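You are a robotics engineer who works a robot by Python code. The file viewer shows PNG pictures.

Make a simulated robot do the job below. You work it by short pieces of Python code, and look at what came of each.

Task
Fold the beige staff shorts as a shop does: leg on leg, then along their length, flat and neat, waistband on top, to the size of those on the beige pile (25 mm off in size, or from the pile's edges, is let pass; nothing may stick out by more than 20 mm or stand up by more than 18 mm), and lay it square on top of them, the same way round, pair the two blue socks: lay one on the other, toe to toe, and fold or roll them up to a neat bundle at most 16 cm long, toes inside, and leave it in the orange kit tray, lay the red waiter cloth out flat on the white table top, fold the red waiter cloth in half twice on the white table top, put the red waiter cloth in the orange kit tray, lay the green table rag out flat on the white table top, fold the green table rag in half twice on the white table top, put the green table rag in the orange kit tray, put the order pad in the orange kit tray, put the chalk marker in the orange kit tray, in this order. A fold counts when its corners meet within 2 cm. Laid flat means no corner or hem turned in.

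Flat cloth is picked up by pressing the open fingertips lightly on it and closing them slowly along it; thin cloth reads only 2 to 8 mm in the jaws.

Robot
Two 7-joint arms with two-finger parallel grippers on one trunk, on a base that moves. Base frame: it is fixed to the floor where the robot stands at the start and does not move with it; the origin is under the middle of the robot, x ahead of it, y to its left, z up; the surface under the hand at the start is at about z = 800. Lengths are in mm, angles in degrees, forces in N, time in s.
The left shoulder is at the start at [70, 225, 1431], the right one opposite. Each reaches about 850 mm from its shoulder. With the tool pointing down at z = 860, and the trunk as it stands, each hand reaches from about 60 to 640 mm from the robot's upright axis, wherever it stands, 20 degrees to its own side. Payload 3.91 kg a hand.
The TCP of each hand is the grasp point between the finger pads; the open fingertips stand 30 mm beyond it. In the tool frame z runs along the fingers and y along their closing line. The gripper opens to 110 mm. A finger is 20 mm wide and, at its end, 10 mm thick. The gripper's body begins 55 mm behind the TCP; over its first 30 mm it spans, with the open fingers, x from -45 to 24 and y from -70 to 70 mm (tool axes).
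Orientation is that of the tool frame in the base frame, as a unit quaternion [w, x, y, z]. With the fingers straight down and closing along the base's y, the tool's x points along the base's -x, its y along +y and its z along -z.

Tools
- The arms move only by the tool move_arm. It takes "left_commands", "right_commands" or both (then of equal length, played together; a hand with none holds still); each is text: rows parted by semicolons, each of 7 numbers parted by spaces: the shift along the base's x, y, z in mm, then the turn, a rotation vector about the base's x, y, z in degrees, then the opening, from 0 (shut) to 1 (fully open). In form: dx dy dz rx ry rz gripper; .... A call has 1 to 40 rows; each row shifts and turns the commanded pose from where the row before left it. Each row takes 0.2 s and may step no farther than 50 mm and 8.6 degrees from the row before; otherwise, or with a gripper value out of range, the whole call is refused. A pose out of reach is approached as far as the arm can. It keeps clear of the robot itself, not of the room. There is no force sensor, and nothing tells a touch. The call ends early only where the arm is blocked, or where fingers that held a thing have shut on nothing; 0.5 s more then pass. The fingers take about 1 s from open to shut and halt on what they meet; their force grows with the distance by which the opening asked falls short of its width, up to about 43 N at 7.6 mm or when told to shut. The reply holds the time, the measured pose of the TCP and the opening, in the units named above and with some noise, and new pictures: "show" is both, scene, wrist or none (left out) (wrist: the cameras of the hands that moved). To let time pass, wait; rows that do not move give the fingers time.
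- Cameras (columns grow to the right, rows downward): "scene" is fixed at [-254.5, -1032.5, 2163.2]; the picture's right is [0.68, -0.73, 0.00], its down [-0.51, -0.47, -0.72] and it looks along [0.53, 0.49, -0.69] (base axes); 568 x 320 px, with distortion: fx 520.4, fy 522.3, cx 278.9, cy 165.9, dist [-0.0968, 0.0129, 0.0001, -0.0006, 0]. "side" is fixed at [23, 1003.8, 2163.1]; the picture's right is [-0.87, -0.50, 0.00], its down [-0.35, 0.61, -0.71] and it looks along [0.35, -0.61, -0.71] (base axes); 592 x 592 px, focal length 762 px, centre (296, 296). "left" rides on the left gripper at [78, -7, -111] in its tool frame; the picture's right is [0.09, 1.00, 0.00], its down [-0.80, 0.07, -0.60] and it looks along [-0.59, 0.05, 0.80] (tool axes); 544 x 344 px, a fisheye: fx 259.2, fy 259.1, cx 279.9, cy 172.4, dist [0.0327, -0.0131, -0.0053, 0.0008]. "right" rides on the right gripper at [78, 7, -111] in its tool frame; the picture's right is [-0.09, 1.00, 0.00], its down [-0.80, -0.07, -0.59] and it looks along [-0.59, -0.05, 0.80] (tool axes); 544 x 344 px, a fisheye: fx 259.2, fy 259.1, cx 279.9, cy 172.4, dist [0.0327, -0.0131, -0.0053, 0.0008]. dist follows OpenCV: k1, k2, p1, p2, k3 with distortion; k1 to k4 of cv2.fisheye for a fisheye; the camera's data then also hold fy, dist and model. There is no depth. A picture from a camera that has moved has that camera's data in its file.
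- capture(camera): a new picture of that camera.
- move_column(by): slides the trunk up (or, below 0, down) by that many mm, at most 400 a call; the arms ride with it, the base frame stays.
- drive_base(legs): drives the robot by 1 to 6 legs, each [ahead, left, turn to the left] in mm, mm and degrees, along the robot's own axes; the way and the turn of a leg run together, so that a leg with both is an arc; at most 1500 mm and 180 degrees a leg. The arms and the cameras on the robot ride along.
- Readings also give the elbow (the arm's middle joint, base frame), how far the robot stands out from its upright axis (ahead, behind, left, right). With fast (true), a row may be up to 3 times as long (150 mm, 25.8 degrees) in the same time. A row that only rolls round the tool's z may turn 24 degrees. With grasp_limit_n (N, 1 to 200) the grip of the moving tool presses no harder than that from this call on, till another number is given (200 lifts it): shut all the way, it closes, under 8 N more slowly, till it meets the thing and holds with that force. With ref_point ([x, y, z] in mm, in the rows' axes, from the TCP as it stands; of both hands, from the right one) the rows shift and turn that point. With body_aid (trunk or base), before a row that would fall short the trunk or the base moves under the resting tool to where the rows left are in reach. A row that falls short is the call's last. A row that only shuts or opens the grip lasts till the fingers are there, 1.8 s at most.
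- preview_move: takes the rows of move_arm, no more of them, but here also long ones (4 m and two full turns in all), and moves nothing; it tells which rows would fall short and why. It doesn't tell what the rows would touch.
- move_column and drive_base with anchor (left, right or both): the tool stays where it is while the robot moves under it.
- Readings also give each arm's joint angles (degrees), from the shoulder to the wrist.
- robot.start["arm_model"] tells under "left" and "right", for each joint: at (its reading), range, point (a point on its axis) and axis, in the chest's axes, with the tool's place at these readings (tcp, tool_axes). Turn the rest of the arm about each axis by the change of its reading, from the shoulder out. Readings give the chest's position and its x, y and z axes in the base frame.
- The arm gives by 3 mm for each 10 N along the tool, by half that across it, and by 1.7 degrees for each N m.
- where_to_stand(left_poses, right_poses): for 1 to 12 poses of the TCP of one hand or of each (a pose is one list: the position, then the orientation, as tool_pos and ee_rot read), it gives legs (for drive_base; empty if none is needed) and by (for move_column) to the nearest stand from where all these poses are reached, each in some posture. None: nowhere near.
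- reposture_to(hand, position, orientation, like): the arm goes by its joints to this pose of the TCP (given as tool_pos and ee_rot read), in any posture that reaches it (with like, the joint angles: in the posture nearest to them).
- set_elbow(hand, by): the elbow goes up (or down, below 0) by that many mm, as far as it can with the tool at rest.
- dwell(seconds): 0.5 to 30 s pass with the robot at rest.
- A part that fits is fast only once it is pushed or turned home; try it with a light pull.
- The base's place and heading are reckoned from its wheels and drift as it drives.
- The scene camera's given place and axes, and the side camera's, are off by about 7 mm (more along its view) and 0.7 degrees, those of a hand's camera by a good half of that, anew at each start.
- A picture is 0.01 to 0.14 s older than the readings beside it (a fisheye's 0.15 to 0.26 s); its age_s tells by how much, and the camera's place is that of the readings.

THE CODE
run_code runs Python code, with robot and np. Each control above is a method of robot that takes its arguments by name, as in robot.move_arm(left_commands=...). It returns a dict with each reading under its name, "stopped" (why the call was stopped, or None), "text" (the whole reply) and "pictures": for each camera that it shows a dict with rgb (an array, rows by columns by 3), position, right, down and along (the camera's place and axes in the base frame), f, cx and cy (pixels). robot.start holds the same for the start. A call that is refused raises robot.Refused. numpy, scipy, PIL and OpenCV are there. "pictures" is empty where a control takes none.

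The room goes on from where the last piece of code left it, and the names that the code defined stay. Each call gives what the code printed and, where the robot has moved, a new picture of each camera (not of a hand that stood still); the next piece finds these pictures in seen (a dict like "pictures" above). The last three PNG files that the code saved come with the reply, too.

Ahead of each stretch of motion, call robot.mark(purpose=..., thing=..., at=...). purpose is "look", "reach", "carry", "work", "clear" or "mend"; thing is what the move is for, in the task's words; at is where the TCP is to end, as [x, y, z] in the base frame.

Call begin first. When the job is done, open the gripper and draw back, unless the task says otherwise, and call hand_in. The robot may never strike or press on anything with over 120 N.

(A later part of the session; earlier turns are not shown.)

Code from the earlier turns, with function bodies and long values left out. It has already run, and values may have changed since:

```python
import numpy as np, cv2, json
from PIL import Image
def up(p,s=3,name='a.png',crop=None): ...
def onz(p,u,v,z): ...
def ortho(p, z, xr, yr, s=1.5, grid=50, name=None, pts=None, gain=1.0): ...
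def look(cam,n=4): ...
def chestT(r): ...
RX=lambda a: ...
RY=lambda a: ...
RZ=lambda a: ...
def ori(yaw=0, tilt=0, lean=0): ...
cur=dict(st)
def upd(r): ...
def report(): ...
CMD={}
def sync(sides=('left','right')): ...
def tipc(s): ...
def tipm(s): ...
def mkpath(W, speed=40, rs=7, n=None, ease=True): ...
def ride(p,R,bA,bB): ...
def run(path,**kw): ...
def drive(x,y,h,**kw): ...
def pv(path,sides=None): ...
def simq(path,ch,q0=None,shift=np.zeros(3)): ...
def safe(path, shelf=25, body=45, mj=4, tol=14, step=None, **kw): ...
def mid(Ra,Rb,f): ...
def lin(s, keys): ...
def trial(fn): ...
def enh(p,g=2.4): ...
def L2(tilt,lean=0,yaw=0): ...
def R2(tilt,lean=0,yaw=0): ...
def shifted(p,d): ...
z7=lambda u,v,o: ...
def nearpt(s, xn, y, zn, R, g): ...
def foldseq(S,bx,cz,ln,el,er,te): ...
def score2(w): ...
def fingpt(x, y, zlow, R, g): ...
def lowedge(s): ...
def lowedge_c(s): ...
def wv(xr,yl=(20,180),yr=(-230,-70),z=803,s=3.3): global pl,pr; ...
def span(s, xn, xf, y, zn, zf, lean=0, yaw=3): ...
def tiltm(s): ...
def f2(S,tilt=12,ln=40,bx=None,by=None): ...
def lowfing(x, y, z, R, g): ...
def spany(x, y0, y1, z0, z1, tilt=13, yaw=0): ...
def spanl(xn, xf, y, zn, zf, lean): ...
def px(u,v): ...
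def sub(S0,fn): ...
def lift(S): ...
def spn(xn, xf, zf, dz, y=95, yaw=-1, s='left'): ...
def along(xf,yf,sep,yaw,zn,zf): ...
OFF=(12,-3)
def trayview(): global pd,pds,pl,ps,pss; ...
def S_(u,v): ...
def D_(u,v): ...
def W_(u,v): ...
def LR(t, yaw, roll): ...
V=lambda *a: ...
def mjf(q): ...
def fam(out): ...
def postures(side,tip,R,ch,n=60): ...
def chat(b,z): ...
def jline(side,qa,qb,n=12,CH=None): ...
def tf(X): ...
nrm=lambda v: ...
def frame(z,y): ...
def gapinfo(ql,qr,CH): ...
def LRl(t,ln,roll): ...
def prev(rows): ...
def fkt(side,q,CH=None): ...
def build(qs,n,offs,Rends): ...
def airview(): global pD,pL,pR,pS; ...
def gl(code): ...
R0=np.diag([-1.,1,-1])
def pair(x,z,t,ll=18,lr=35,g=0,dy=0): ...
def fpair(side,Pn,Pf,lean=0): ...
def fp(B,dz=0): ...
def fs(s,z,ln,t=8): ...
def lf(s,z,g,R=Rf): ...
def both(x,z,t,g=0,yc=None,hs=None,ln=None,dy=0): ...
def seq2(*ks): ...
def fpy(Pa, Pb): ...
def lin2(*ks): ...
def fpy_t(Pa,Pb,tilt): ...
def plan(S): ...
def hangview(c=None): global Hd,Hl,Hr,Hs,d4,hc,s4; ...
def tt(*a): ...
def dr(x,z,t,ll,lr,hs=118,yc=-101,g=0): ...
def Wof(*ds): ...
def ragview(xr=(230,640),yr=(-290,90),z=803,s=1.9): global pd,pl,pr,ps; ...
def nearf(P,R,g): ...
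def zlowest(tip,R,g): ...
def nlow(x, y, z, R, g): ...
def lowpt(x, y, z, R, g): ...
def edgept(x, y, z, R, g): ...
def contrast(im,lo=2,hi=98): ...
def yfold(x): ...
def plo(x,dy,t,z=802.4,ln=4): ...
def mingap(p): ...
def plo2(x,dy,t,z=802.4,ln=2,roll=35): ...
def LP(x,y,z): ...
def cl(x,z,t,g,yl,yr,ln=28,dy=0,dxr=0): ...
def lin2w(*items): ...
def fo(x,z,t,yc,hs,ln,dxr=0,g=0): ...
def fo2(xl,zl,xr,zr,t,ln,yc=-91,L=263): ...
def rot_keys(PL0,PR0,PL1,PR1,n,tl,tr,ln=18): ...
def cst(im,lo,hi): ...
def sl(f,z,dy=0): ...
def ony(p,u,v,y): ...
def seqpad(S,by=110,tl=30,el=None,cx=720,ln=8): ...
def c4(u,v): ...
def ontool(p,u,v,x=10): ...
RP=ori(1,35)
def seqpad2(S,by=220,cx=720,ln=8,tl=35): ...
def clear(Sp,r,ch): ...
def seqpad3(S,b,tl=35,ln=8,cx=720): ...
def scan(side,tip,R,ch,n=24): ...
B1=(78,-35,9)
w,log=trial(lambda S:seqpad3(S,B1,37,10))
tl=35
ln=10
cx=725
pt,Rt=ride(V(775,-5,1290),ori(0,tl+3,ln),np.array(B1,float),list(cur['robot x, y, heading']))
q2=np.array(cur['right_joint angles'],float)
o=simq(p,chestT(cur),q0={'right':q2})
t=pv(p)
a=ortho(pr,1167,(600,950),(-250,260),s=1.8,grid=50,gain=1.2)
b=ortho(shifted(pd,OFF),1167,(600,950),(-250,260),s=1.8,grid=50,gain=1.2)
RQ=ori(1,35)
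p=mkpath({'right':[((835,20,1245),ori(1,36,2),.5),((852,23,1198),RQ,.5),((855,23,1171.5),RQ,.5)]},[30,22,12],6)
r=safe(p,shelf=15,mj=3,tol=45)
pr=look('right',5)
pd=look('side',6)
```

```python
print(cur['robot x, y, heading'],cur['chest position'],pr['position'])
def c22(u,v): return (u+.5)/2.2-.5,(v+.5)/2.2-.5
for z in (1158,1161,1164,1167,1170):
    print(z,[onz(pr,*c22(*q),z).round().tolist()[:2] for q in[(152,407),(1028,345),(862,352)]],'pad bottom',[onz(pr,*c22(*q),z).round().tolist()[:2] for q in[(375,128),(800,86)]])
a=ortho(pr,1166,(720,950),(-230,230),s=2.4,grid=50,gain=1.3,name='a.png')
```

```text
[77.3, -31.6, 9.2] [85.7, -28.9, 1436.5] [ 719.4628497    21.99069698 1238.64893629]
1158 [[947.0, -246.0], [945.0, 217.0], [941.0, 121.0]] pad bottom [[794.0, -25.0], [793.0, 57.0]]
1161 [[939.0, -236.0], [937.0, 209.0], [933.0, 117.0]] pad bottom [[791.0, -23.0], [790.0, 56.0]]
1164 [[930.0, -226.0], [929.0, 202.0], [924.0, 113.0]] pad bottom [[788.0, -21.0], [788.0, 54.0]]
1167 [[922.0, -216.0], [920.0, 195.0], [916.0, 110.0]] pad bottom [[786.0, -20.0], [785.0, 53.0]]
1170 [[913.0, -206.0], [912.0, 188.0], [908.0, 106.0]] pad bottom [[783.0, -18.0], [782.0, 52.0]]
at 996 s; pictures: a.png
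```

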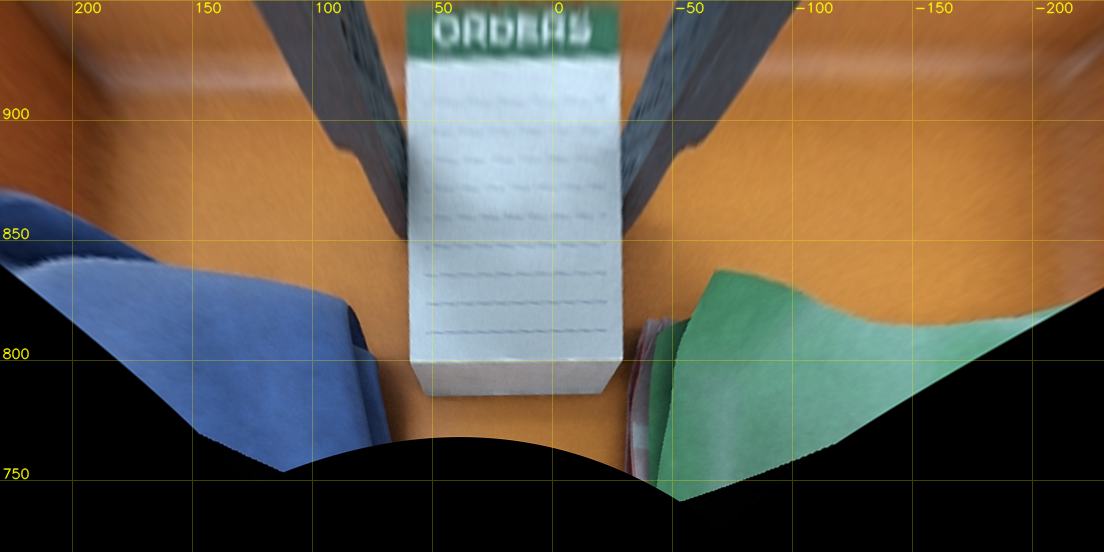

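```python
pd=look('side',10); pds=shifted(pd,OFF)
up(enh(pd,1.4),10,'a.png',(85,465,175,535))
ortho(pds,815,(500,860),(240,640),s=2.4,grid=50,gain=1.3,name='b.png')
sync()
def seqm(S,tl=10,ln=-28,col=-200,pl_=0):
    RM=L2(tl,ln,-14)
    S.arms({'right':[((850,20,1215),RQ,.83),((780,-40,1285),ori(0,36,8),.7),((620,-170,1300),mid(ori(0,36,8),R2(18,28,9),.6),.5),((520,-240,1290),R2(18,28,9),.4)],
            'left':[(tipc('left'),CMD['left'][1],.3),((470,320,1240),mid(CMD['left'][1],RM,.25),.35),((510,390,1160),mid(CMD['left'][1],RM,.6),.45),((540,430,1120),mid(CMD['left'][1],RM,.85),.5)]},'back')
    S.col(col)
    S.arms({'left':[((640,460,895),RM,.5),((695,478,860),RM,.5)]},'pre')
    S.arms({'left':[((703,486,806),RM,.5)]},'down')
    S.arms({'left':[((690,478,870),RM,.2),((600,430,920),RM,.2),((530,380,1000),mid(RM,L2(pl_,ln,-90),.15),.2)]},'lift')
    S.col(-col)
    RT=L2(pl_,ln,-90)
    S.arms({'left':[((540,280,1290),mid(RM,RT,.45),.2),((660,90,1290),mid(RM,RT,.9),.2),((712,22,1230),RT,.2),((715,22,1176),RT,.2)]},'place')
for tl,ln,col in [(10,-28,-200),(15,-28,-200),(15,-20,-200),(10,-28,-260),(15,-35,-200)]:
    w,log=trial(lambda S:seqm(S,tl,ln,col)); print(tl,ln,col,w)
    for l in log:
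        if l[0]!='col': print('    ',l[0],l[1]['left'], l[1].get('right',''))
```

```text
10 -28 -200 {'shelf': 22, 'table': 35, 'body': 99, 'mj': 0, 'err': 0, 'gap': 224}
     back ([115, 99, 312, 99], 1, 0, [80, 64, -84, 100, -80, -27, 15]) ([59, 99, 55, 99], 6, 0, [101, 93, -78, 126, -77, 26, 37])
     pre ([27, 71, 158, 99], 3, 0, [78, 33, -91, 47, -63, -28, -12]) 
     down ([28, 35, 150, 99], 23, 0, [73, 27, -93, 33, -54, -24, -18]) 
     lift ([28, 49, 151, 99], 0, 0, [115, 57, -115, 114, -84, -19, 23]) 
     place ([22, 99, 159, 99], 0, 0, [108, 0, -118, 71, -57, 0, -25]) 
15 -28 -200 {'shelf': 22, 'table': 38, 'body': 99, 'mj': 0, 'err': 0, 'gap': 221}
     back ([123, 99, 320, 99], 3, 0, [78, 68, -84, 103, -75, -28, 15]) ([59, 99, 55, 99], 6, 0, [101, 93, -78, 126, -77, 26, 37])
     pre ([48, 74, 167, 99], 9, 0, [77, 39, -90, 55, -58, -29, -9]) 
     down ([49, 38, 159, 99], 27, 0, [72, 33, -92, 44, -50, -25, -14]) 
     lift ([49, 52, 160, 99], 0, 0, [108, 62, -107, 117, -84, -25, 22]) 
     place ([22, 99, 159, 99], 0, 0, [106, 0, -116, 70, -58, -1, -26]) 
15 -20 -200 {'shelf': 34, 'table': 54, 'body': 97, 'mj': 0, 'err': 0, 'gap': 215}
     back ([124, 99, 319, 99], 4, 0, [78, 70, -82, 101, -73, -20, 10]) ([59, 99, 55, 99], 6, 0, [101, 93, -78, 126, -77, 26, 37])
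     pre ([44, 88, 165, 99], 10, 0, [78, 39, -88, 50, -60, -20, -14]) 
     down ([44, 54, 158, 99], 25, 0, [73, 32, -90, 37, -52, -16, -19]) 
     lift ([45, 67, 159, 99], 0, 0, [102, 66, -97, 113, -84, -18, 14]) 
     place ([34, 99, 137, 97], 0, 0, [105, -5, -116, 59, -63, 10, -32]) 
10 -28 -260 {'shelf': 22, 'table': 35, 'body': 99, 'mj': 0, 'err': 0, 'gap': 221}
     back ([115, 99, 312, 99], 1, 0, [80, 64, -84, 100, -80, -27, 15]) ([59, 99, 55, 99], 6, 0, [101, 93, -78, 126, -77, 26, 37])
     pre ([26, 71, 158, 99], 0, 0, [84, 36, -89, 51, -71, -28, -10]) 
     down ([26, 35, 150, 99], 15, 0, [79, 32, -91, 42, -62, -26, -14]) 
     lift ([27, 49, 151, 99], 0, 0, [131, 54, -124, 115, -84, -9, 23]) 
     place ([22, 99, 159, 99], 0, 0, [109, -1, -120, 71, -55, 2, -23]) 
15 -35 -200 {'shelf': 12, 'table': 24, 'body': 99, 'mj': 0, 'err': 0, 'gap': 218}
     back ([121, 99, 321, 99], 2, 0, [78, 65, -85, 105, -78, -36, 20]) ([59, 99, 55, 99], 6, 0, [101, 93, -78, 126, -77, 26, 37])
     pre ([51, 62, 167, 99], 6, 0, [76, 38, -92, 57, -57, -37, -6]) 
     down ([53, 24, 160, 99], 28, 0, [72, 32, -95, 46, -48, -34, -11]) 
     lift ([52, 38, 161, 99], 0, 0, [115, 56, -117, 119, -84, -29, 31]) 
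     place ([12, 99, 179, 99], 0, 0, [108, 2, -118, 78, -54, -10, -22])
at 996 s; pictures: a.png, b.png
```

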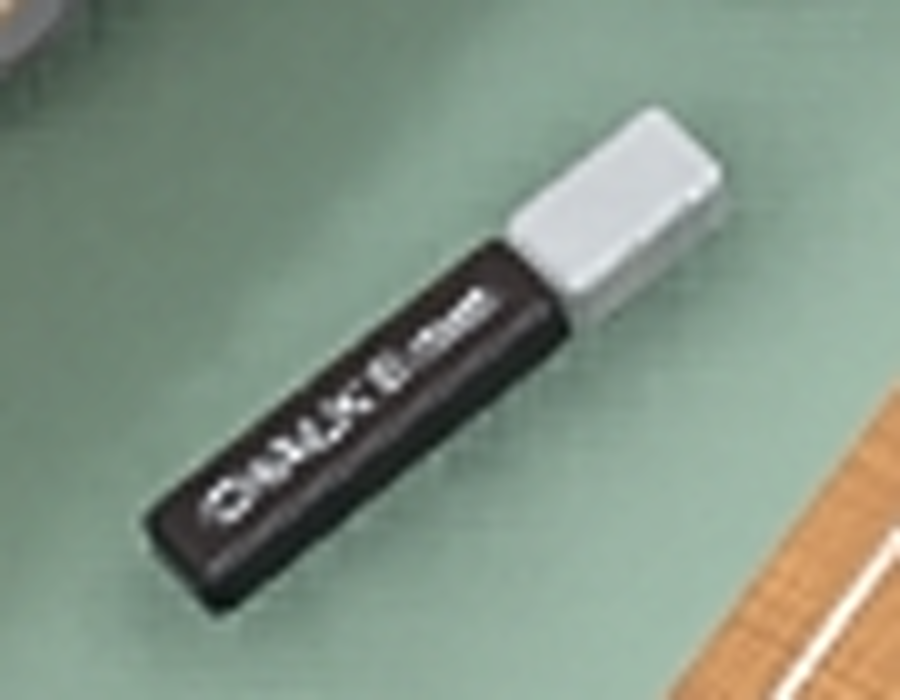

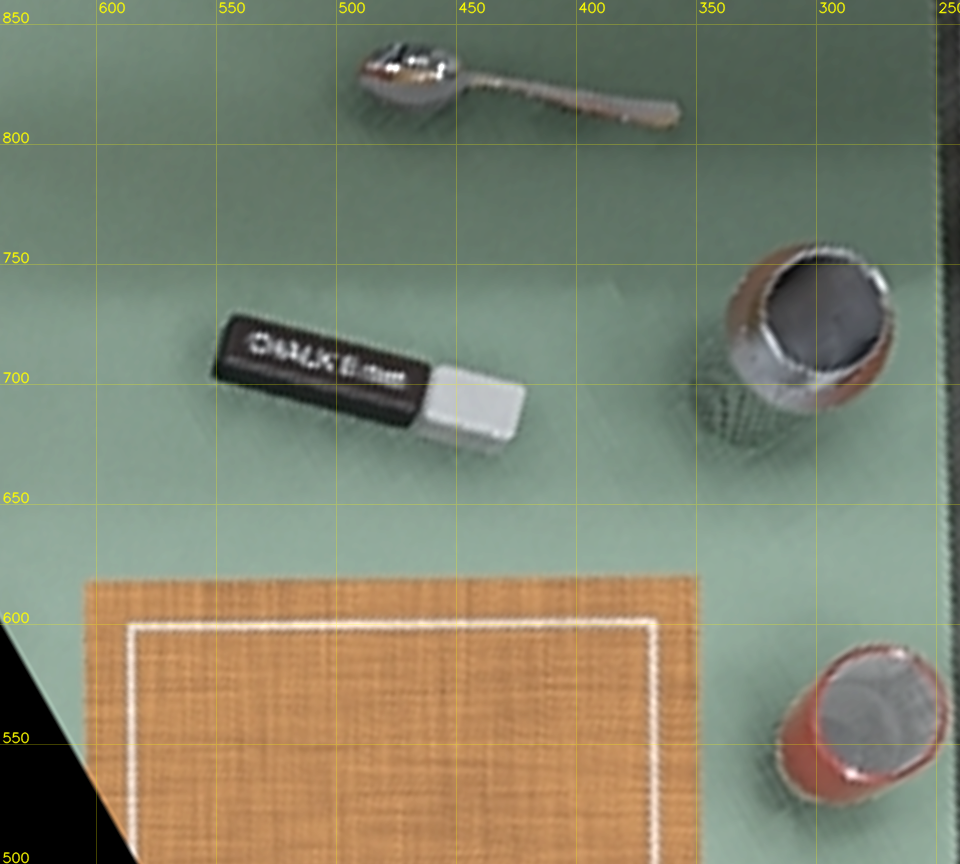

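```python
def LL(t,ln,roll): return RY(-t)@RX(-ln)@RZ(roll)@R0
print(np.abs(LL(15,20,-90)-L2(15,20,0)).max())
def seqm(S,tl=14,ln=-24,col=-170,tt=32,lt=8):
    RM=L2(tl,ln,-12.5); RT=L2(0,ln,-90)
    S.arms({'right':[((850,18,1215),RQ,.83),((780,-40,1285),ori(0,37,10),.7),((630,-170,1300),mid(ori(0,37,10),R2(22,28,9),.6),.5),((520,-240,1290),R2(22,28,9),.4)],
            'left':[(tipc('left'),CMD['left'][1],.3),((475,320,1235),LL(20,22,-88),.35),((530,390,1140),LL(27,10,-94),.45),((570,435,1085),LL(30,0,-98),.5)]},'back')
    S.col(col)
    S.arms({'left':[((650,460,885),mid(LL(30,0,-98),RM,.65),.5),((692,474,852),RM,.5)]},'pre')
    S.arms({'left':[((703,486,806),RM,.5)]},'down')
    S.arms({'left':[((692,476,860),RM,.2),((630,440,915),LL(25,-10,-103),.2),((550,390,1010),LL(tt,lt,-110),.2),((520,340,1090),LL(tt,lt+8,-120),.2)]},'lift')
    S.col(-col)
    S.arms({'left':[((580,200,1300),LL(tt,lt+8,-145),.2),((680,70,1285),LL(30,8,-170),.2),((712,22,1230),RT,.2),((715,22,1176),RT,.2)]},'place')
for a in [(14,-24,-170),(14,-28,-170),(10,-26,-170),(18,-24,-150),(18,-28,-150)]:
    w,log=trial(lambda S:seqm(S,*a)); print(a,w)
    for l in log:
        print('    ',l[0],l[1]['left'], l[1].get('right',''))
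```

```text
0.0
(14, -24, -170) {'shelf': 28, 'table': 46, 'body': 99, 'mj': 6, 'err': 0, 'gap': 234}
     back ([107, 99, 315, 99], 8, 0, [70, 76, -84, 98, -47, -12, 0]) ([59, 99, 55, 99], 10, 0, [101, 97, -79, 129, -74, 25, 36])
     col ([99, 99, 314, 99], 37, 0, [70, 76, -84, 98, -47, -12, 0]) ([64, 99, 337, 99], 10, 0, [101, 97, -79, 129, -74, 25, 36])
     pre ([43, 72, 166, 99], 26, 0, [75, 36, -91, 48, -56, -24, -11]) 
     down ([44, 46, 155, 99], 29, 0, [70, 27, -93, 31, -49, -18, -17]) 
     lift ([42, 56, 156, 99], 17, 0, [85, 86, -72, 118, -66, 8, -8]) 
     col ([133, 99, 378, 99], 18, 0, [85, 86, -72, 118, -66, 8, -8]) ([77, 99, 337, 99], 10, 0, [101, 97, -79, 129, -74, 25, 36])
     place ([28, 99, 148, 99], 6, 0, [94, 1, -95, 60, -73, -13, -41]) 
(14, -28, -170) {'shelf': 22, 'table': 38, 'body': 99, 'mj': 5, 'err': 0, 'gap': 233}
     back ([107, 99, 315, 99], 8, 0, [70, 76, -84, 98, -47, -12, 0]) ([59, 99, 55, 99], 10, 0, [101, 97, -79, 129, -74, 25, 36])
     col ([99, 99, 314, 99], 37, 0, [70, 76, -84, 98, -47, -12, 0]) ([64, 99, 337, 99], 10, 0, [101, 97, -79, 129, -74, 25, 36])
     pre ([45, 65, 166, 99], 27, 0, [74, 35, -92, 50, -55, -29, -9]) 
     down ([47, 38, 155, 99], 31, 0, [70, 28, -93, 34, -47, -23, -15]) 
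     lift ([43, 49, 157, 99], 17, 0, [85, 86, -71, 118, -66, 8, -8]) 
     col ([136, 99, 377, 99], 18, 0, [85, 86, -71, 118, -66, 8, -8]) ([77, 99, 337, 99], 10, 0, [101, 97, -79, 129, -74, 25, 36])
     place ([22, 99, 159, 99], 5, 0, [93, 4, -95, 66, -70, -18, -39]) 
(10, -26, -170) {'shelf': 25, 'table': 39, 'body': 99, 'mj': 6, 'err': 0, 'gap': 237}
     back ([107, 99, 315, 99], 8, 0, [70, 76, -84, 98, -47, -12, 0]) ([59, 99, 55, 99], 10, 0, [101, 97, -79, 129, -74, 25, 36])
     col ([99, 99, 314, 99], 37, 0, [70, 76, -84, 98, -47, -12, 0]) ([64, 99, 337, 99], 10, 0, [101, 97, -79, 129, -74, 25, 36])
     pre ([27, 66, 159, 99], 23, 0, [75, 31, -92, 42, -59, -25, -12]) 
     down ([28, 39, 148, 99], 18, 0, [71, 20, -93, 20, -51, -18, -21]) 
     lift ([25, 50, 150, 99], 17, 0, [85, 86, -72, 118, -66, 8, -8]) 
     col ([133, 99, 378, 99], 18, 0, [85, 86, -72, 118, -66, 8, -8]) ([77, 99, 337, 99], 10, 0, [101, 97, -79, 129, -74, 25, 36])
     place ([25, 99, 153, 99], 6, 0, [94, 3, -95, 63, -71, -15, -40]) 
(18, -24, -150) {'shelf': 28, 'table': 48, 'body': 99, 'mj': 6, 'err': 0, 'gap': 233}
     back ([107, 99, 315, 99], 8, 0, [70, 76, -84, 98, -47, -12, 0]) ([59, 99, 55, 99], 10, 0, [101, 97, -79, 129, -74, 25, 36])
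     col ([99, 99, 314, 99], 37, 0, [70, 76, -84, 98, -47, -12, 0]) ([80, 99, 337, 99], 10, 0, [101, 97, -79, 129, -74, 25, 36])
     pre ([61, 73, 173, 99], 33, 0, [71, 38, -91, 51, -49, -24, -10]) 
     down ([62, 48, 162, 99], 32, 0, [67, 30, -93, 35, -42, -18, -16]) 
     lift ([60, 58, 164, 99], 21, 0, [83, 87, -74, 118, -63, 7, -9]) 
     col ([136, 99, 379, 99], 21, 0, [83, 87, -74, 118, -63, 7, -9]) ([92, 99, 337, 99], 10, 0, [101, 97, -79, 129, -74, 25, 36])
     place ([28, 99, 148, 99], 6, 0, [94, 1, -95, 60, -72, -13, -41]) 
(18, -28, -150) {'shelf': 22, 'table': 40, 'body': 99, 'mj': 6, 'err': 0, 'gap': 231}
     back ([107, 99, 315, 99], 8, 0, [70, 76, -84, 98, -47, -12, 0]) ([59, 99, 55, 99], 10, 0, [101, 97, -79, 129, -74, 25, 36])
     col ([99, 99, 314, 99], 37, 0, [70, 76, -84, 98, -47, -12, 0]) ([80, 99, 337, 99], 10, 0, [101, 97, -79, 129, -74, 25, 36])
     pre ([63, 66, 174, 99], 33, 0, [71, 38, -92, 53, -48, -29, -9]) 
     down ([65, 40, 163, 99], 35, 0, [67, 30, -94, 37, -41, -23, -14]) 
     lift ([61, 51, 164, 99], 21, 0, [83, 87, -74, 118, -63, 7, -9]) 
     col ([136, 99, 379, 99], 21, 0, [83, 87, -74, 118, -63, 7, -9]) ([92, 99, 337, 99], 10, 0, [101, 97, -79, 129, -74, 25, 36])
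     place ([22, 99, 159, 99], 6, 0, [94, 4, -95, 66, -70, -17, -39])
at 996 s; pictures: none, as the robot has not moved
```

```python
robot.mark(purpose='clear',thing='order pad',at=list(np.array([520,-240,1290])-30*R2(22,28,9)[:,2]))
r=run(lin('right',[(None,None,0.8,1)]))
assert cur['right_grip_width']>84
t0=tipc('right'); print(t0)
p=mkpath({'right':[(t0+[-4,0,42],RQ,.8),((780,-40,1285),ori(0,37,10),.7),((630,-170,1300),mid(ori(0,37,10),R2(22,28,9),.6),.5),((520,-240,1290),R2(22,28,9),.4)],
          'left':[(tipc('left')+[2,4,-4],CMD['left'][1],.3),((475,320,1235),LL(20,22,-88),.33),((530,390,1140),LL(27,10,-94),.38),((570,435,1085),LL(30,0,-98),.42)]},[22,36,38,38],7)
print(len(p['left'][0]),simq(p,chestT(cur)),min(mingap(p)),pv(p))
r=safe(p,shelf=20,mj=3,tol=45); report()
pd=look('side',6); up(enh(pd,1.2),5,'b.png',(110,110,330,300))
```

```text
right tip [ 855.6   17.8 1170.9] err [-1.   0.6 -0.9] w 88.2 q [90, 3, -96, 39, -61, -19, 131]
[ 856.61463866   17.19790912 1171.8323899 ]
22 {'right': ([58, 99, 55, 99], 10, 0, [101, 98, -79, 130, -73, 25, 36]), 'left': ([107, 99, 315, 99], 9, 0, [70, 77, -84, 100, -47, -12, 0])} 309 every row is in reach
right tip [ 519.2 -240.7 1289.1] err [-0.7 -0.6 -0.8] w 43.3 q [101, 98, -77, 130, -74, 25, 37]
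left tip [ 570.2  433.5 1085.3] err [ 0.2 -1.5  0.3] w 44.7 q [67, 77, -81, 100, -47, -13, 0]
left shelf,table,wall,body [112, 99, 319, 99] elbow [148.0, 498.0, 1406.0]
right shelf,table,wall,body [184, 99, 341, 99] elbow [211.0, -543.0, 1437.0]
arms 309
at 1004 s; pictures: scene, right, left, side, b.png
```

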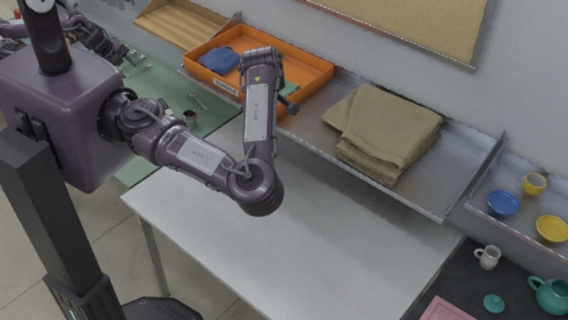

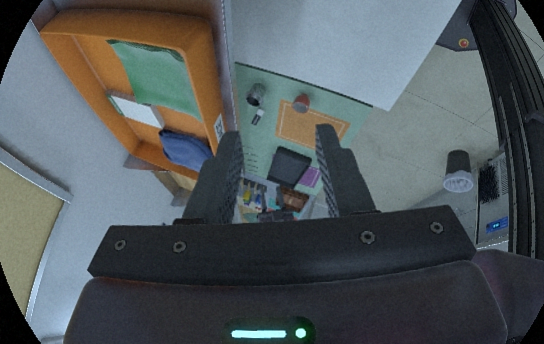

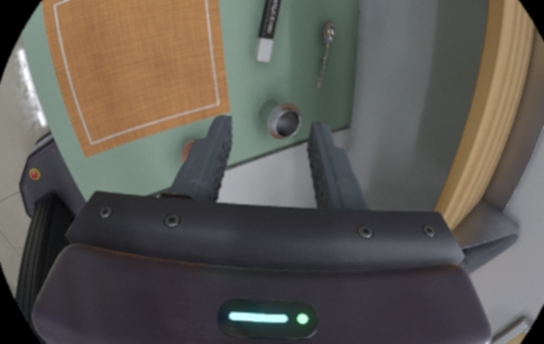

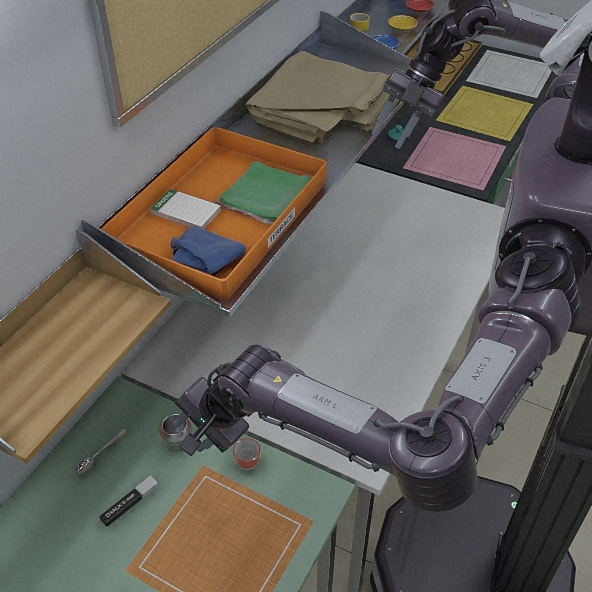

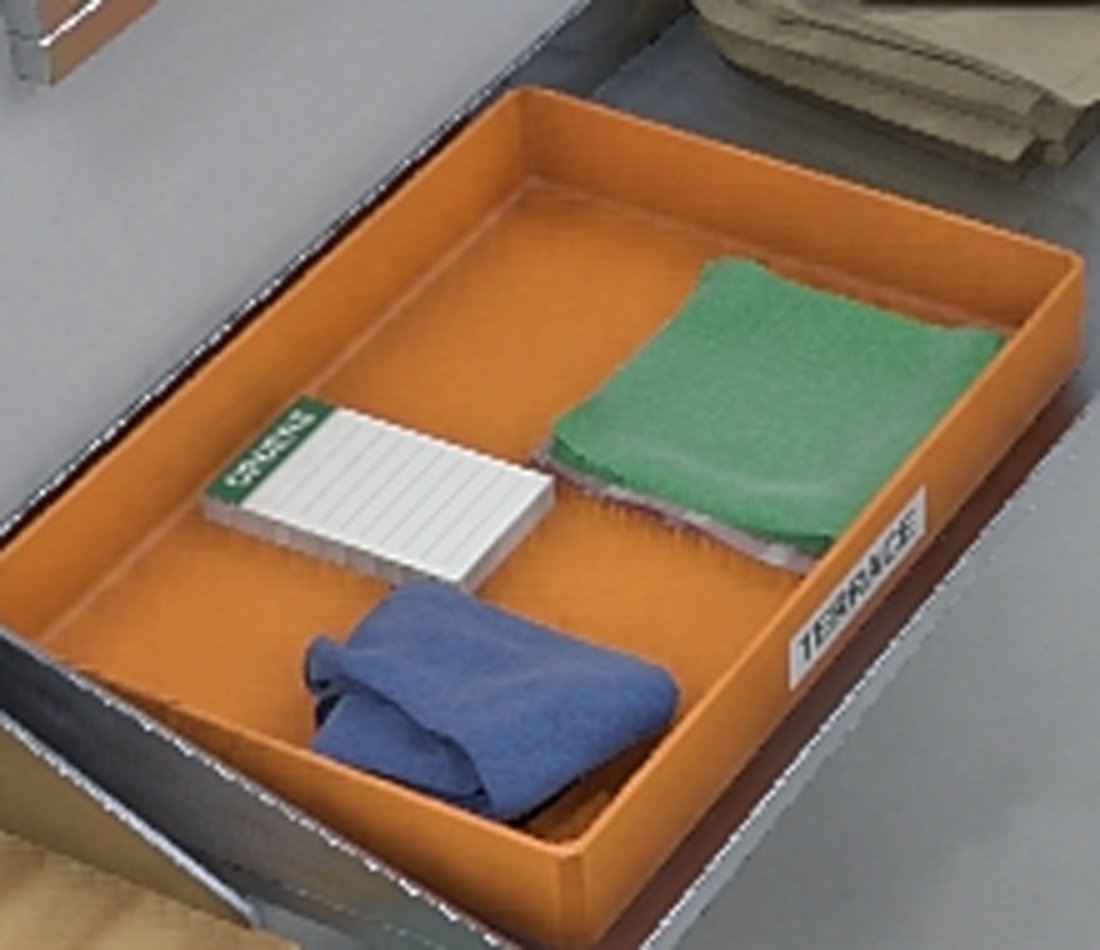

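```python
plA=look('left',5); prA=look('right',5); pdA=look('side',8)
RM=L2(10,-26,-12.5)
robot.mark(purpose='reach',thing='chalk marker',at=list(np.array([703,486,807])-30*RM[:,2]))
r=upd(robot.move_column(by=-170)); print(r['stopped']); sync(); report()
plB=look('left',5)
a=ortho(plA,815,(600,800),(380,600),s=3,grid=50,gain=1.2); b=ortho(plB,815,(600,800),(380,600),s=3,grid=50,gain=1.2)
Image.fromarray(np.hstack([a,b])).save('a.png'); print(plA['position'],plB['position'])
```

```text
None
left shelf,table,wall,body [130, 99, 319, 99] elbow [149.0, 498.0, 1239.0]
right shelf,table,wall,body [71, 99, 341, 99] elbow [213.0, -543.0, 1265.0]
arms 309
[ 509.10236044  502.57349086 1205.1058205 ] [ 508.40120471  502.27477505 1035.4046558 ]
at 1006 s; pictures: scene, right, left, side, a.png
```

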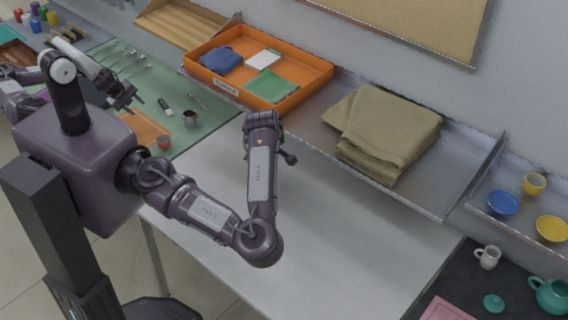

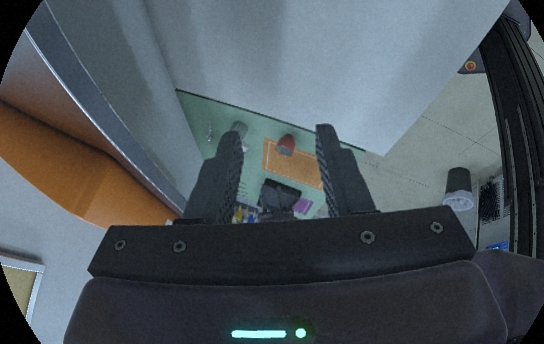

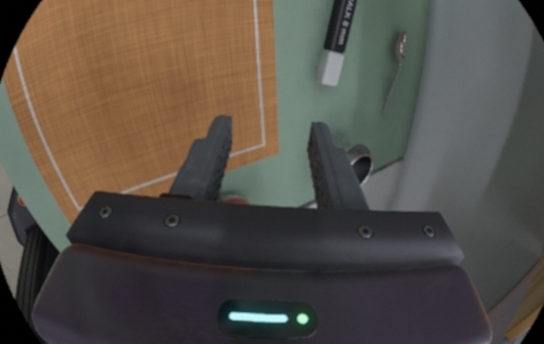

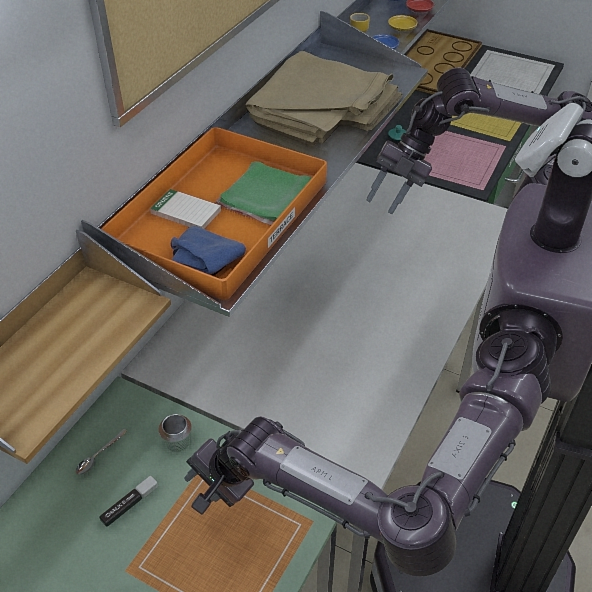

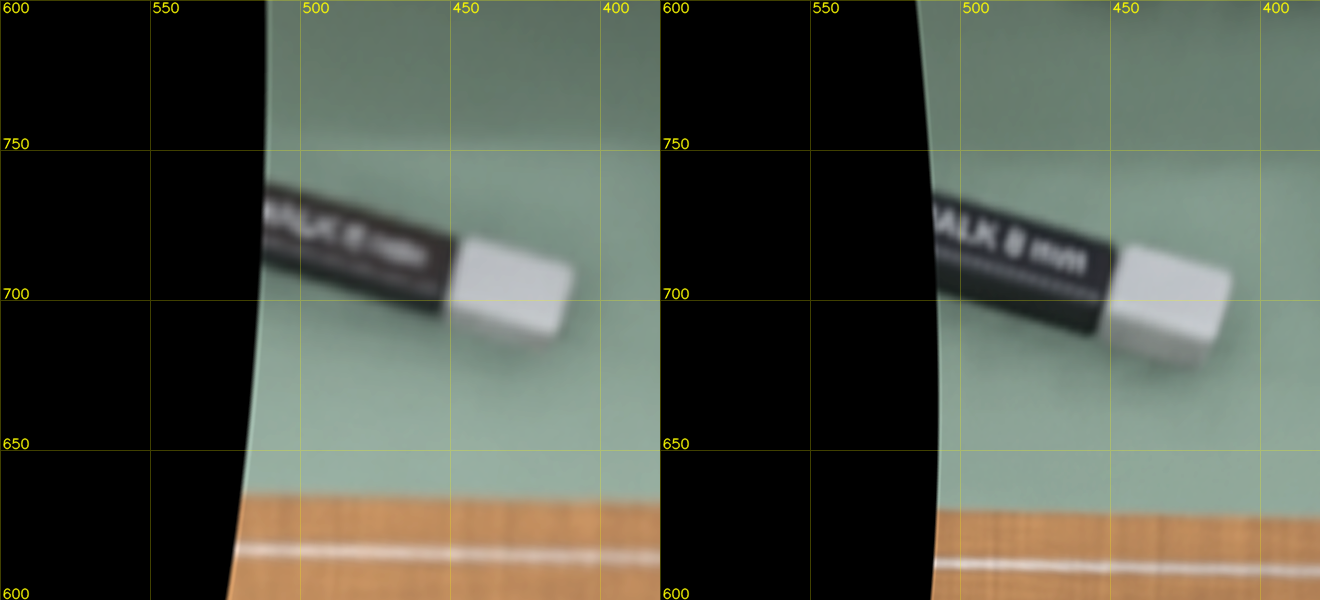

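```python
for tl,ln in [(10,-26),(12,-26),(12,-30),(14,-26),(10,-32)]:
    RM=L2(tl,ln,-15.5)
    p=mkpath({'left':[((655,450,880),mid(CMD['left'][1],RM,.65),.42),((706,463,848),RM,.42),((717,473,806),RM,.42)]},30,6)
    print(tl,ln,simq(p,chestT(cur)),pv(p))
print(cur['chest position'])
```

```text
10 -26 {'left': ([20, 29, 137, 99], 12, 0, [71, 16, -94, 15, -50, -15, -24])} every row is in reach
12 -26 {'left': ([28, 30, 141, 99], 22, 0, [71, 22, -94, 24, -49, -18, -21])} every row is in reach
12 -30 {'left': ([33, 22, 142, 99], 26, 0, [70, 23, -95, 28, -47, -23, -19])} every row is in reach
14 -26 {'left': ([36, 31, 144, 99], 28, 0, [70, 25, -94, 30, -47, -19, -19])} every row is in reach
10 -32 {'left': ([28, 17, 139, 99], 22, 0, [70, 20, -95, 24, -48, -25, -20])} every row is in reach
[83.2, -31.7, 1266.4]
at 1006 s; pictures: scene, side
```

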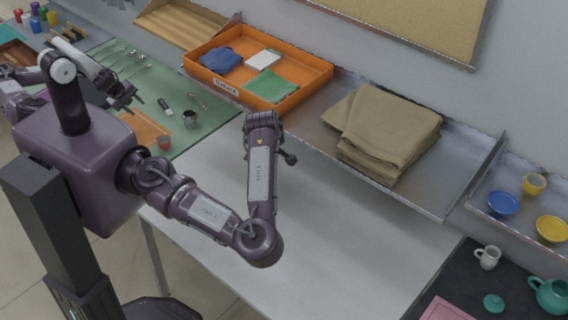

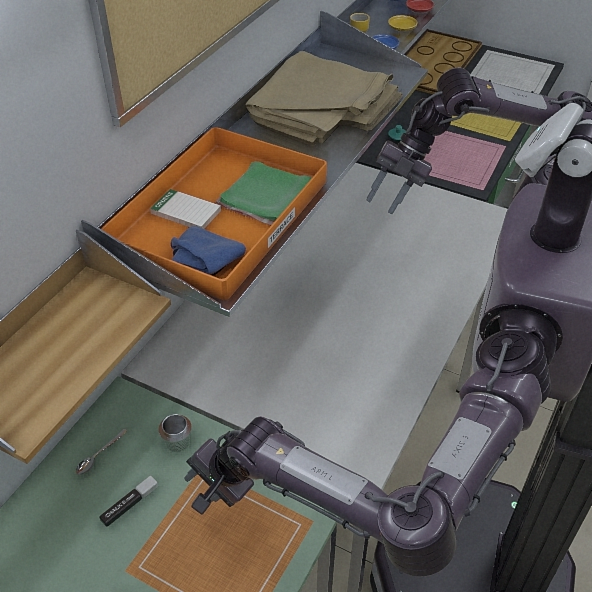

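```python
RM=L2(12,-26,-15.5)
p=mkpath({'left':[((655,450,880),mid(CMD['left'][1],RM,.65),.42),((708,464,846),RM,.42)]},30,6)
robot.mark(purpose='reach',thing='chalk marker',at=list(np.array([717,473,806])-30*RM[:,2]))
r=safe(p,shelf=15,mj=3,tol=45); report()
plC=look('left',5)
a=ortho(plC,812,(620,800),(380,570),s=3.6,grid=50,gain=1.2); b=ortho(plB,812,(620,800),(380,570),s=3.6,grid=50,gain=1.2)
Image.fromarray(np.hstack([a,b])).save('a.png'); print(plC['position']); up(enh(plC,1.3),2.4,'b.png')
```

```text
left tip [709.2 463.1 845.2] err [ 1.3 -0.7 -0.7] w 44.7 q [74, 32, -91, 43, -56, -25, -15]
left shelf,table,wall,body [29, 59, 152, 99] elbow [343.0, 380.0, 1194.0]
right shelf,table,wall,body [71, 99, 341, 99] elbow [211.0, -543.0, 1265.0]
arms 309
[678.31039344 476.29007129 992.420966  ]
at 1008 s; pictures: scene, left, side, a.png, b.png
```

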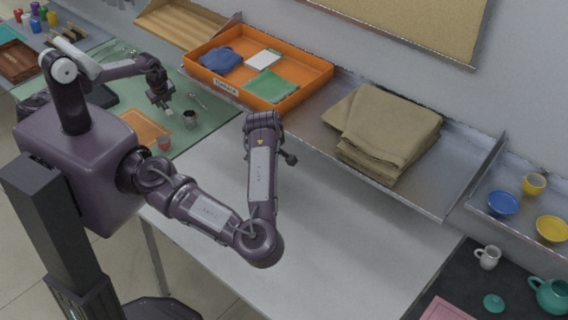

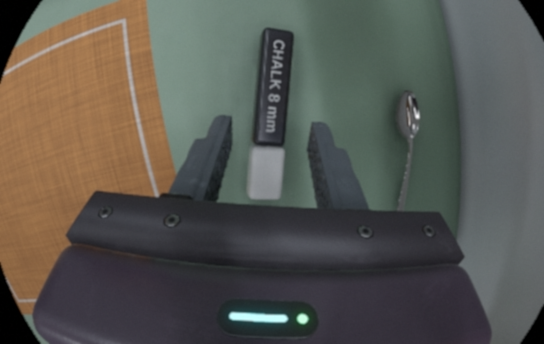

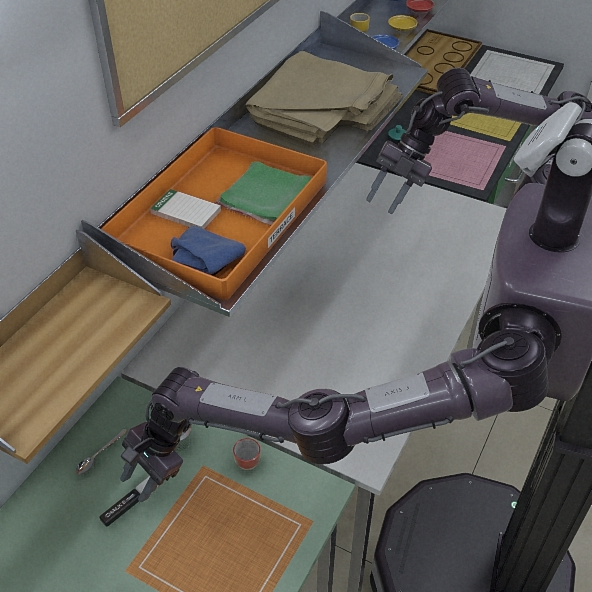

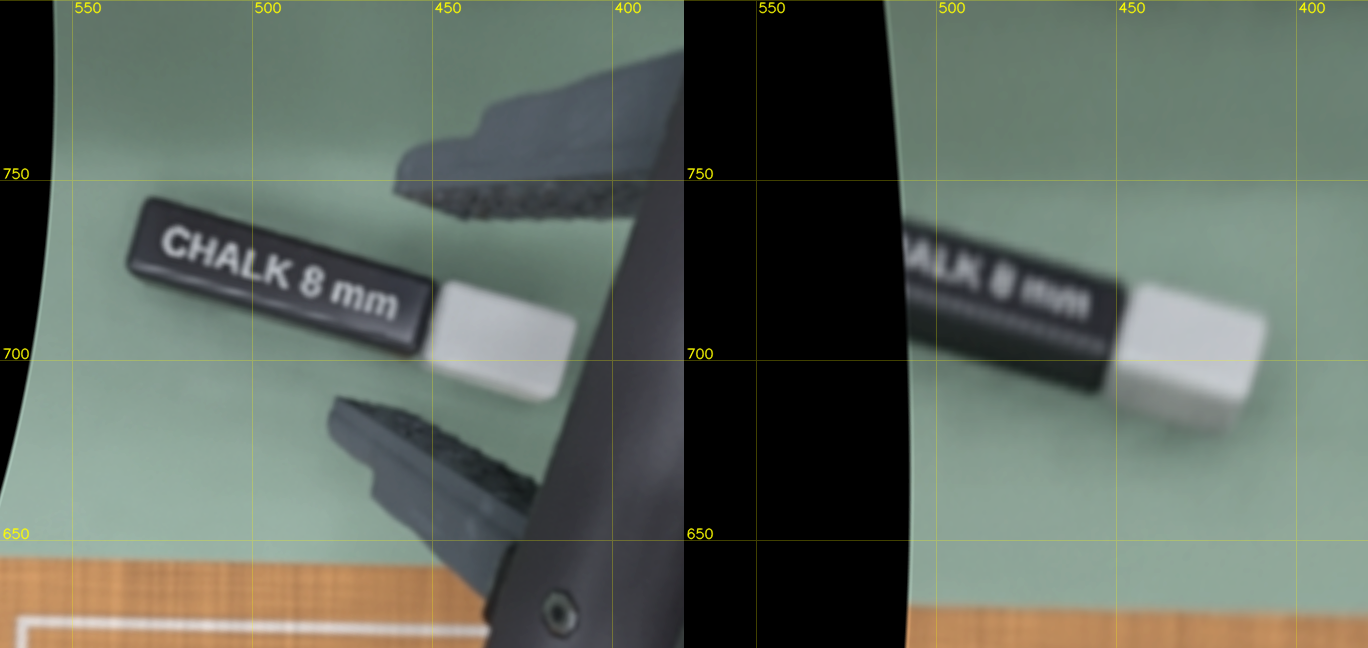

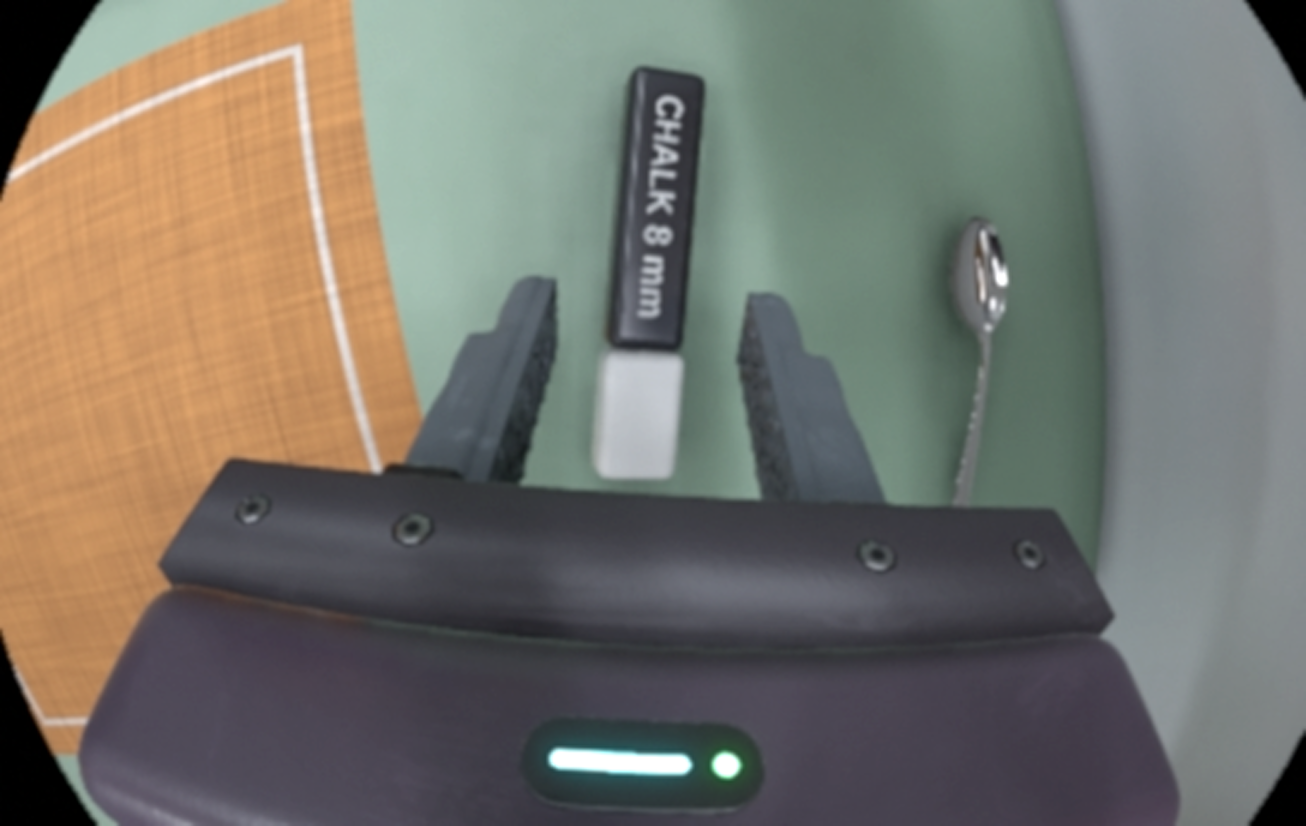

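```python
RM=L2(12,-26,-16)
p=mkpath({'left':[((716,474,820),RM,.36),((717.5,476,806.3),RM,.35)]},[16,9],6)
print(len(p['left'][0]),simq(p,chestT(cur)))
robot.mark(purpose='reach',thing='chalk marker',at=list(np.array([717.5,476,806.3])-30*RM[:,2]))
r=safe(p,shelf=15,mj=3,tol=45)
plD=look('left',4)
ortho(plD,812,(620,800),(380,570),s=3.6,grid=50,gain=1.2,name='a.png')
```

```text
5 {'left': ([28, 32, 141, 99], 23, 0, [70, 23, -93, 25, -48, -18, -22])}
left tip [718.8 475.9 809.7] err [ 1.5 -0.2  3.4] w 39.9 q [71, 23, -92, 26, -49, -19, -23]
at 1009 s; pictures: scene, left, side, a.png
```

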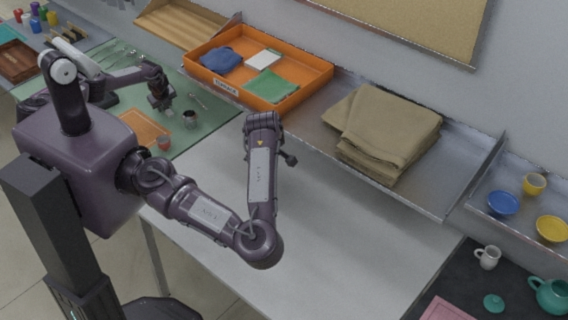

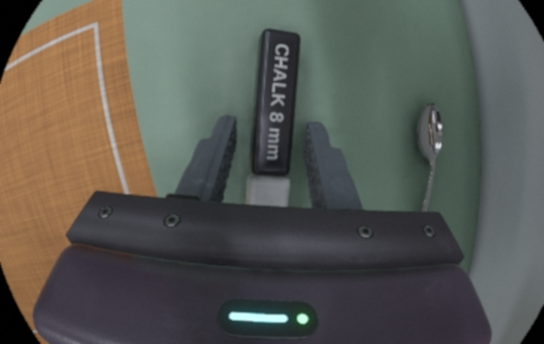

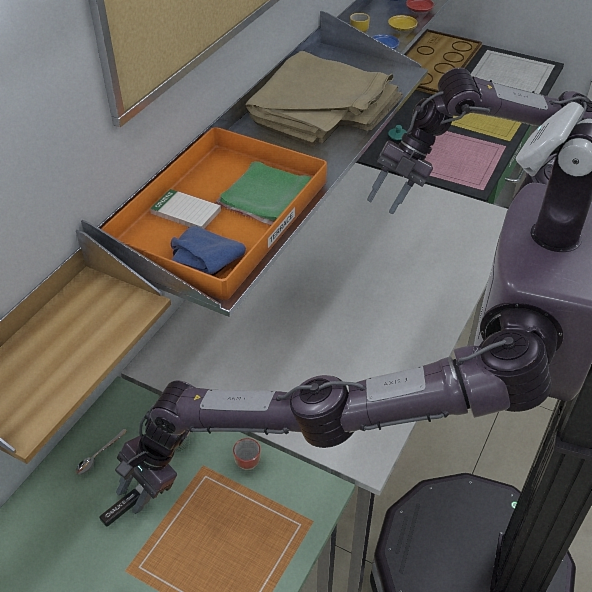

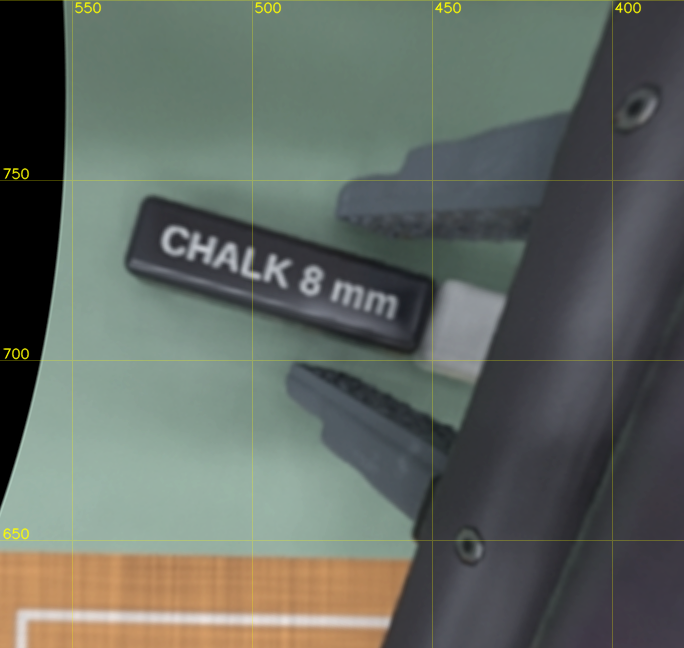

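```python
r=run(lin('left',[(None,None,0.05,1)]),grasp_limit_n=25)
plD=look('left',4); up(enh(plD,1.3),2.4,'a.png')
```

```text
left tip [719.4 475.8 808.4] err [ 2.1 -0.3  2.1] w 25.0 q [71, 23, -92, 26, -49, -19, -22]
at 1011 s; pictures: scene, left, side, a.png
```

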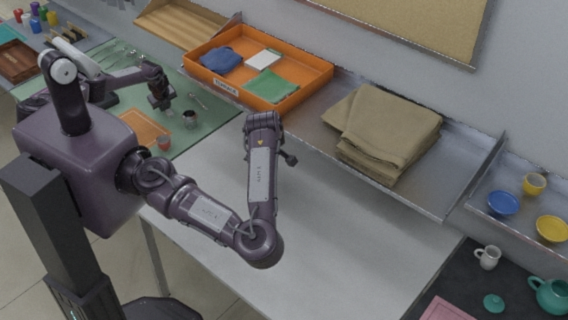

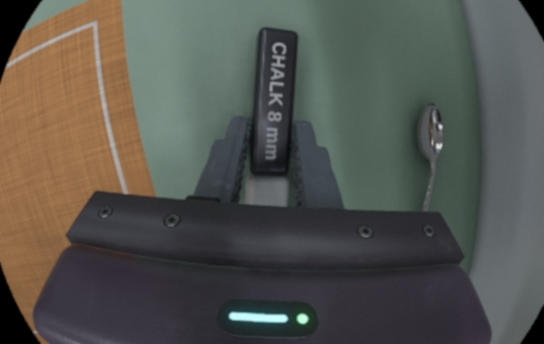

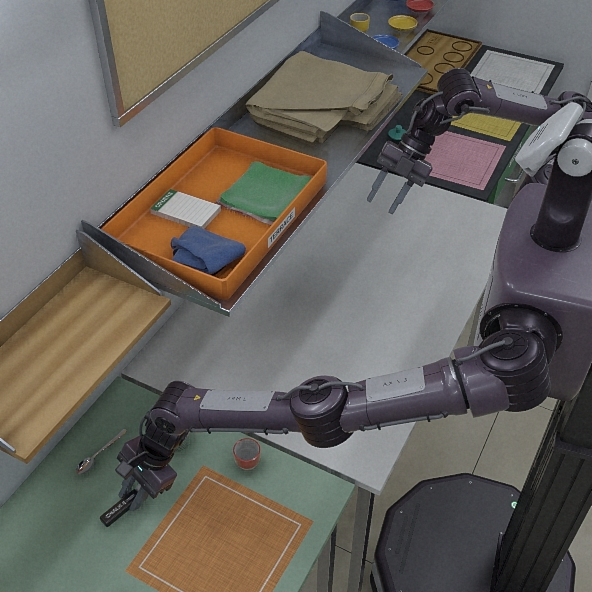

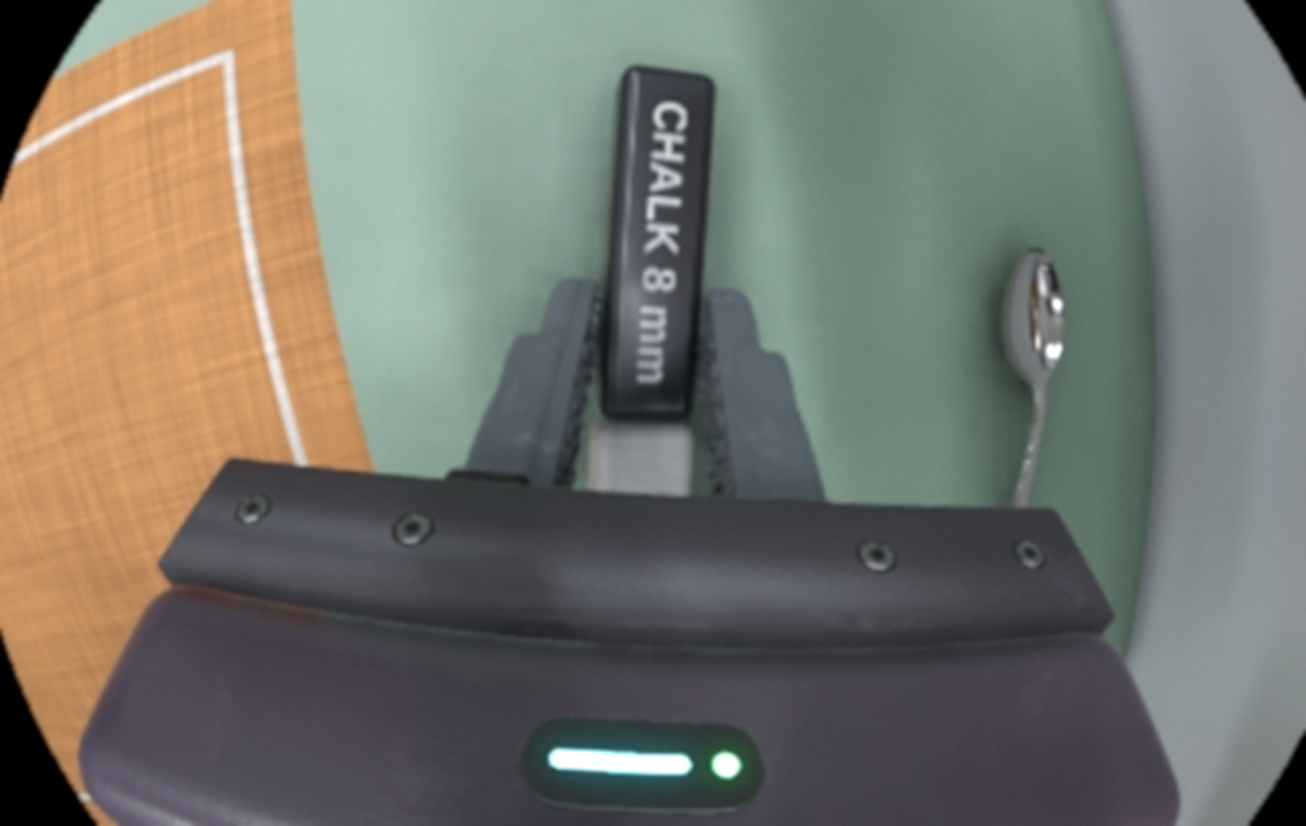

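```python
g=.05
p=mkpath({'left':[((712,472,835),RM,g),((690,462,870),L2(16,-22,-15),g),((630,435,920),LL(25,-10,-103),g),((550,385,1010),LL(32,8,-110),g),((520,335,1095),LL(32,16,-120),g)]},[14,24,32,36,36],6)
print(len(p['left'][0]),simq(p,chestT(cur)))
robot.mark(purpose='carry',thing='chalk marker',at=[703,25,1200])
r=safe(p,shelf=15,mj=3,tol=45); report()
plE=look('left',4); up(enh(plE,1.3),2.4,'a.png')
```

```text
15 {'left': ([31, 36, 141, 99], 16, 0, [84, 86, -69, 119, -67, 9, -7])}
left tip [ 520.   335.1 1095.1] err [0.1 0.1 0.1] w 23.3 q [83, 87, -68, 119, -68, 9, -7]
left shelf,table,wall,body [130, 99, 383, 99] elbow [102.0, 501.0, 1270.0]
right shelf,table,wall,body [70, 99, 341, 99] elbow [213.0, -543.0, 1265.0]
arms 309
at 1014 s; pictures: scene, left, side, a.png
```

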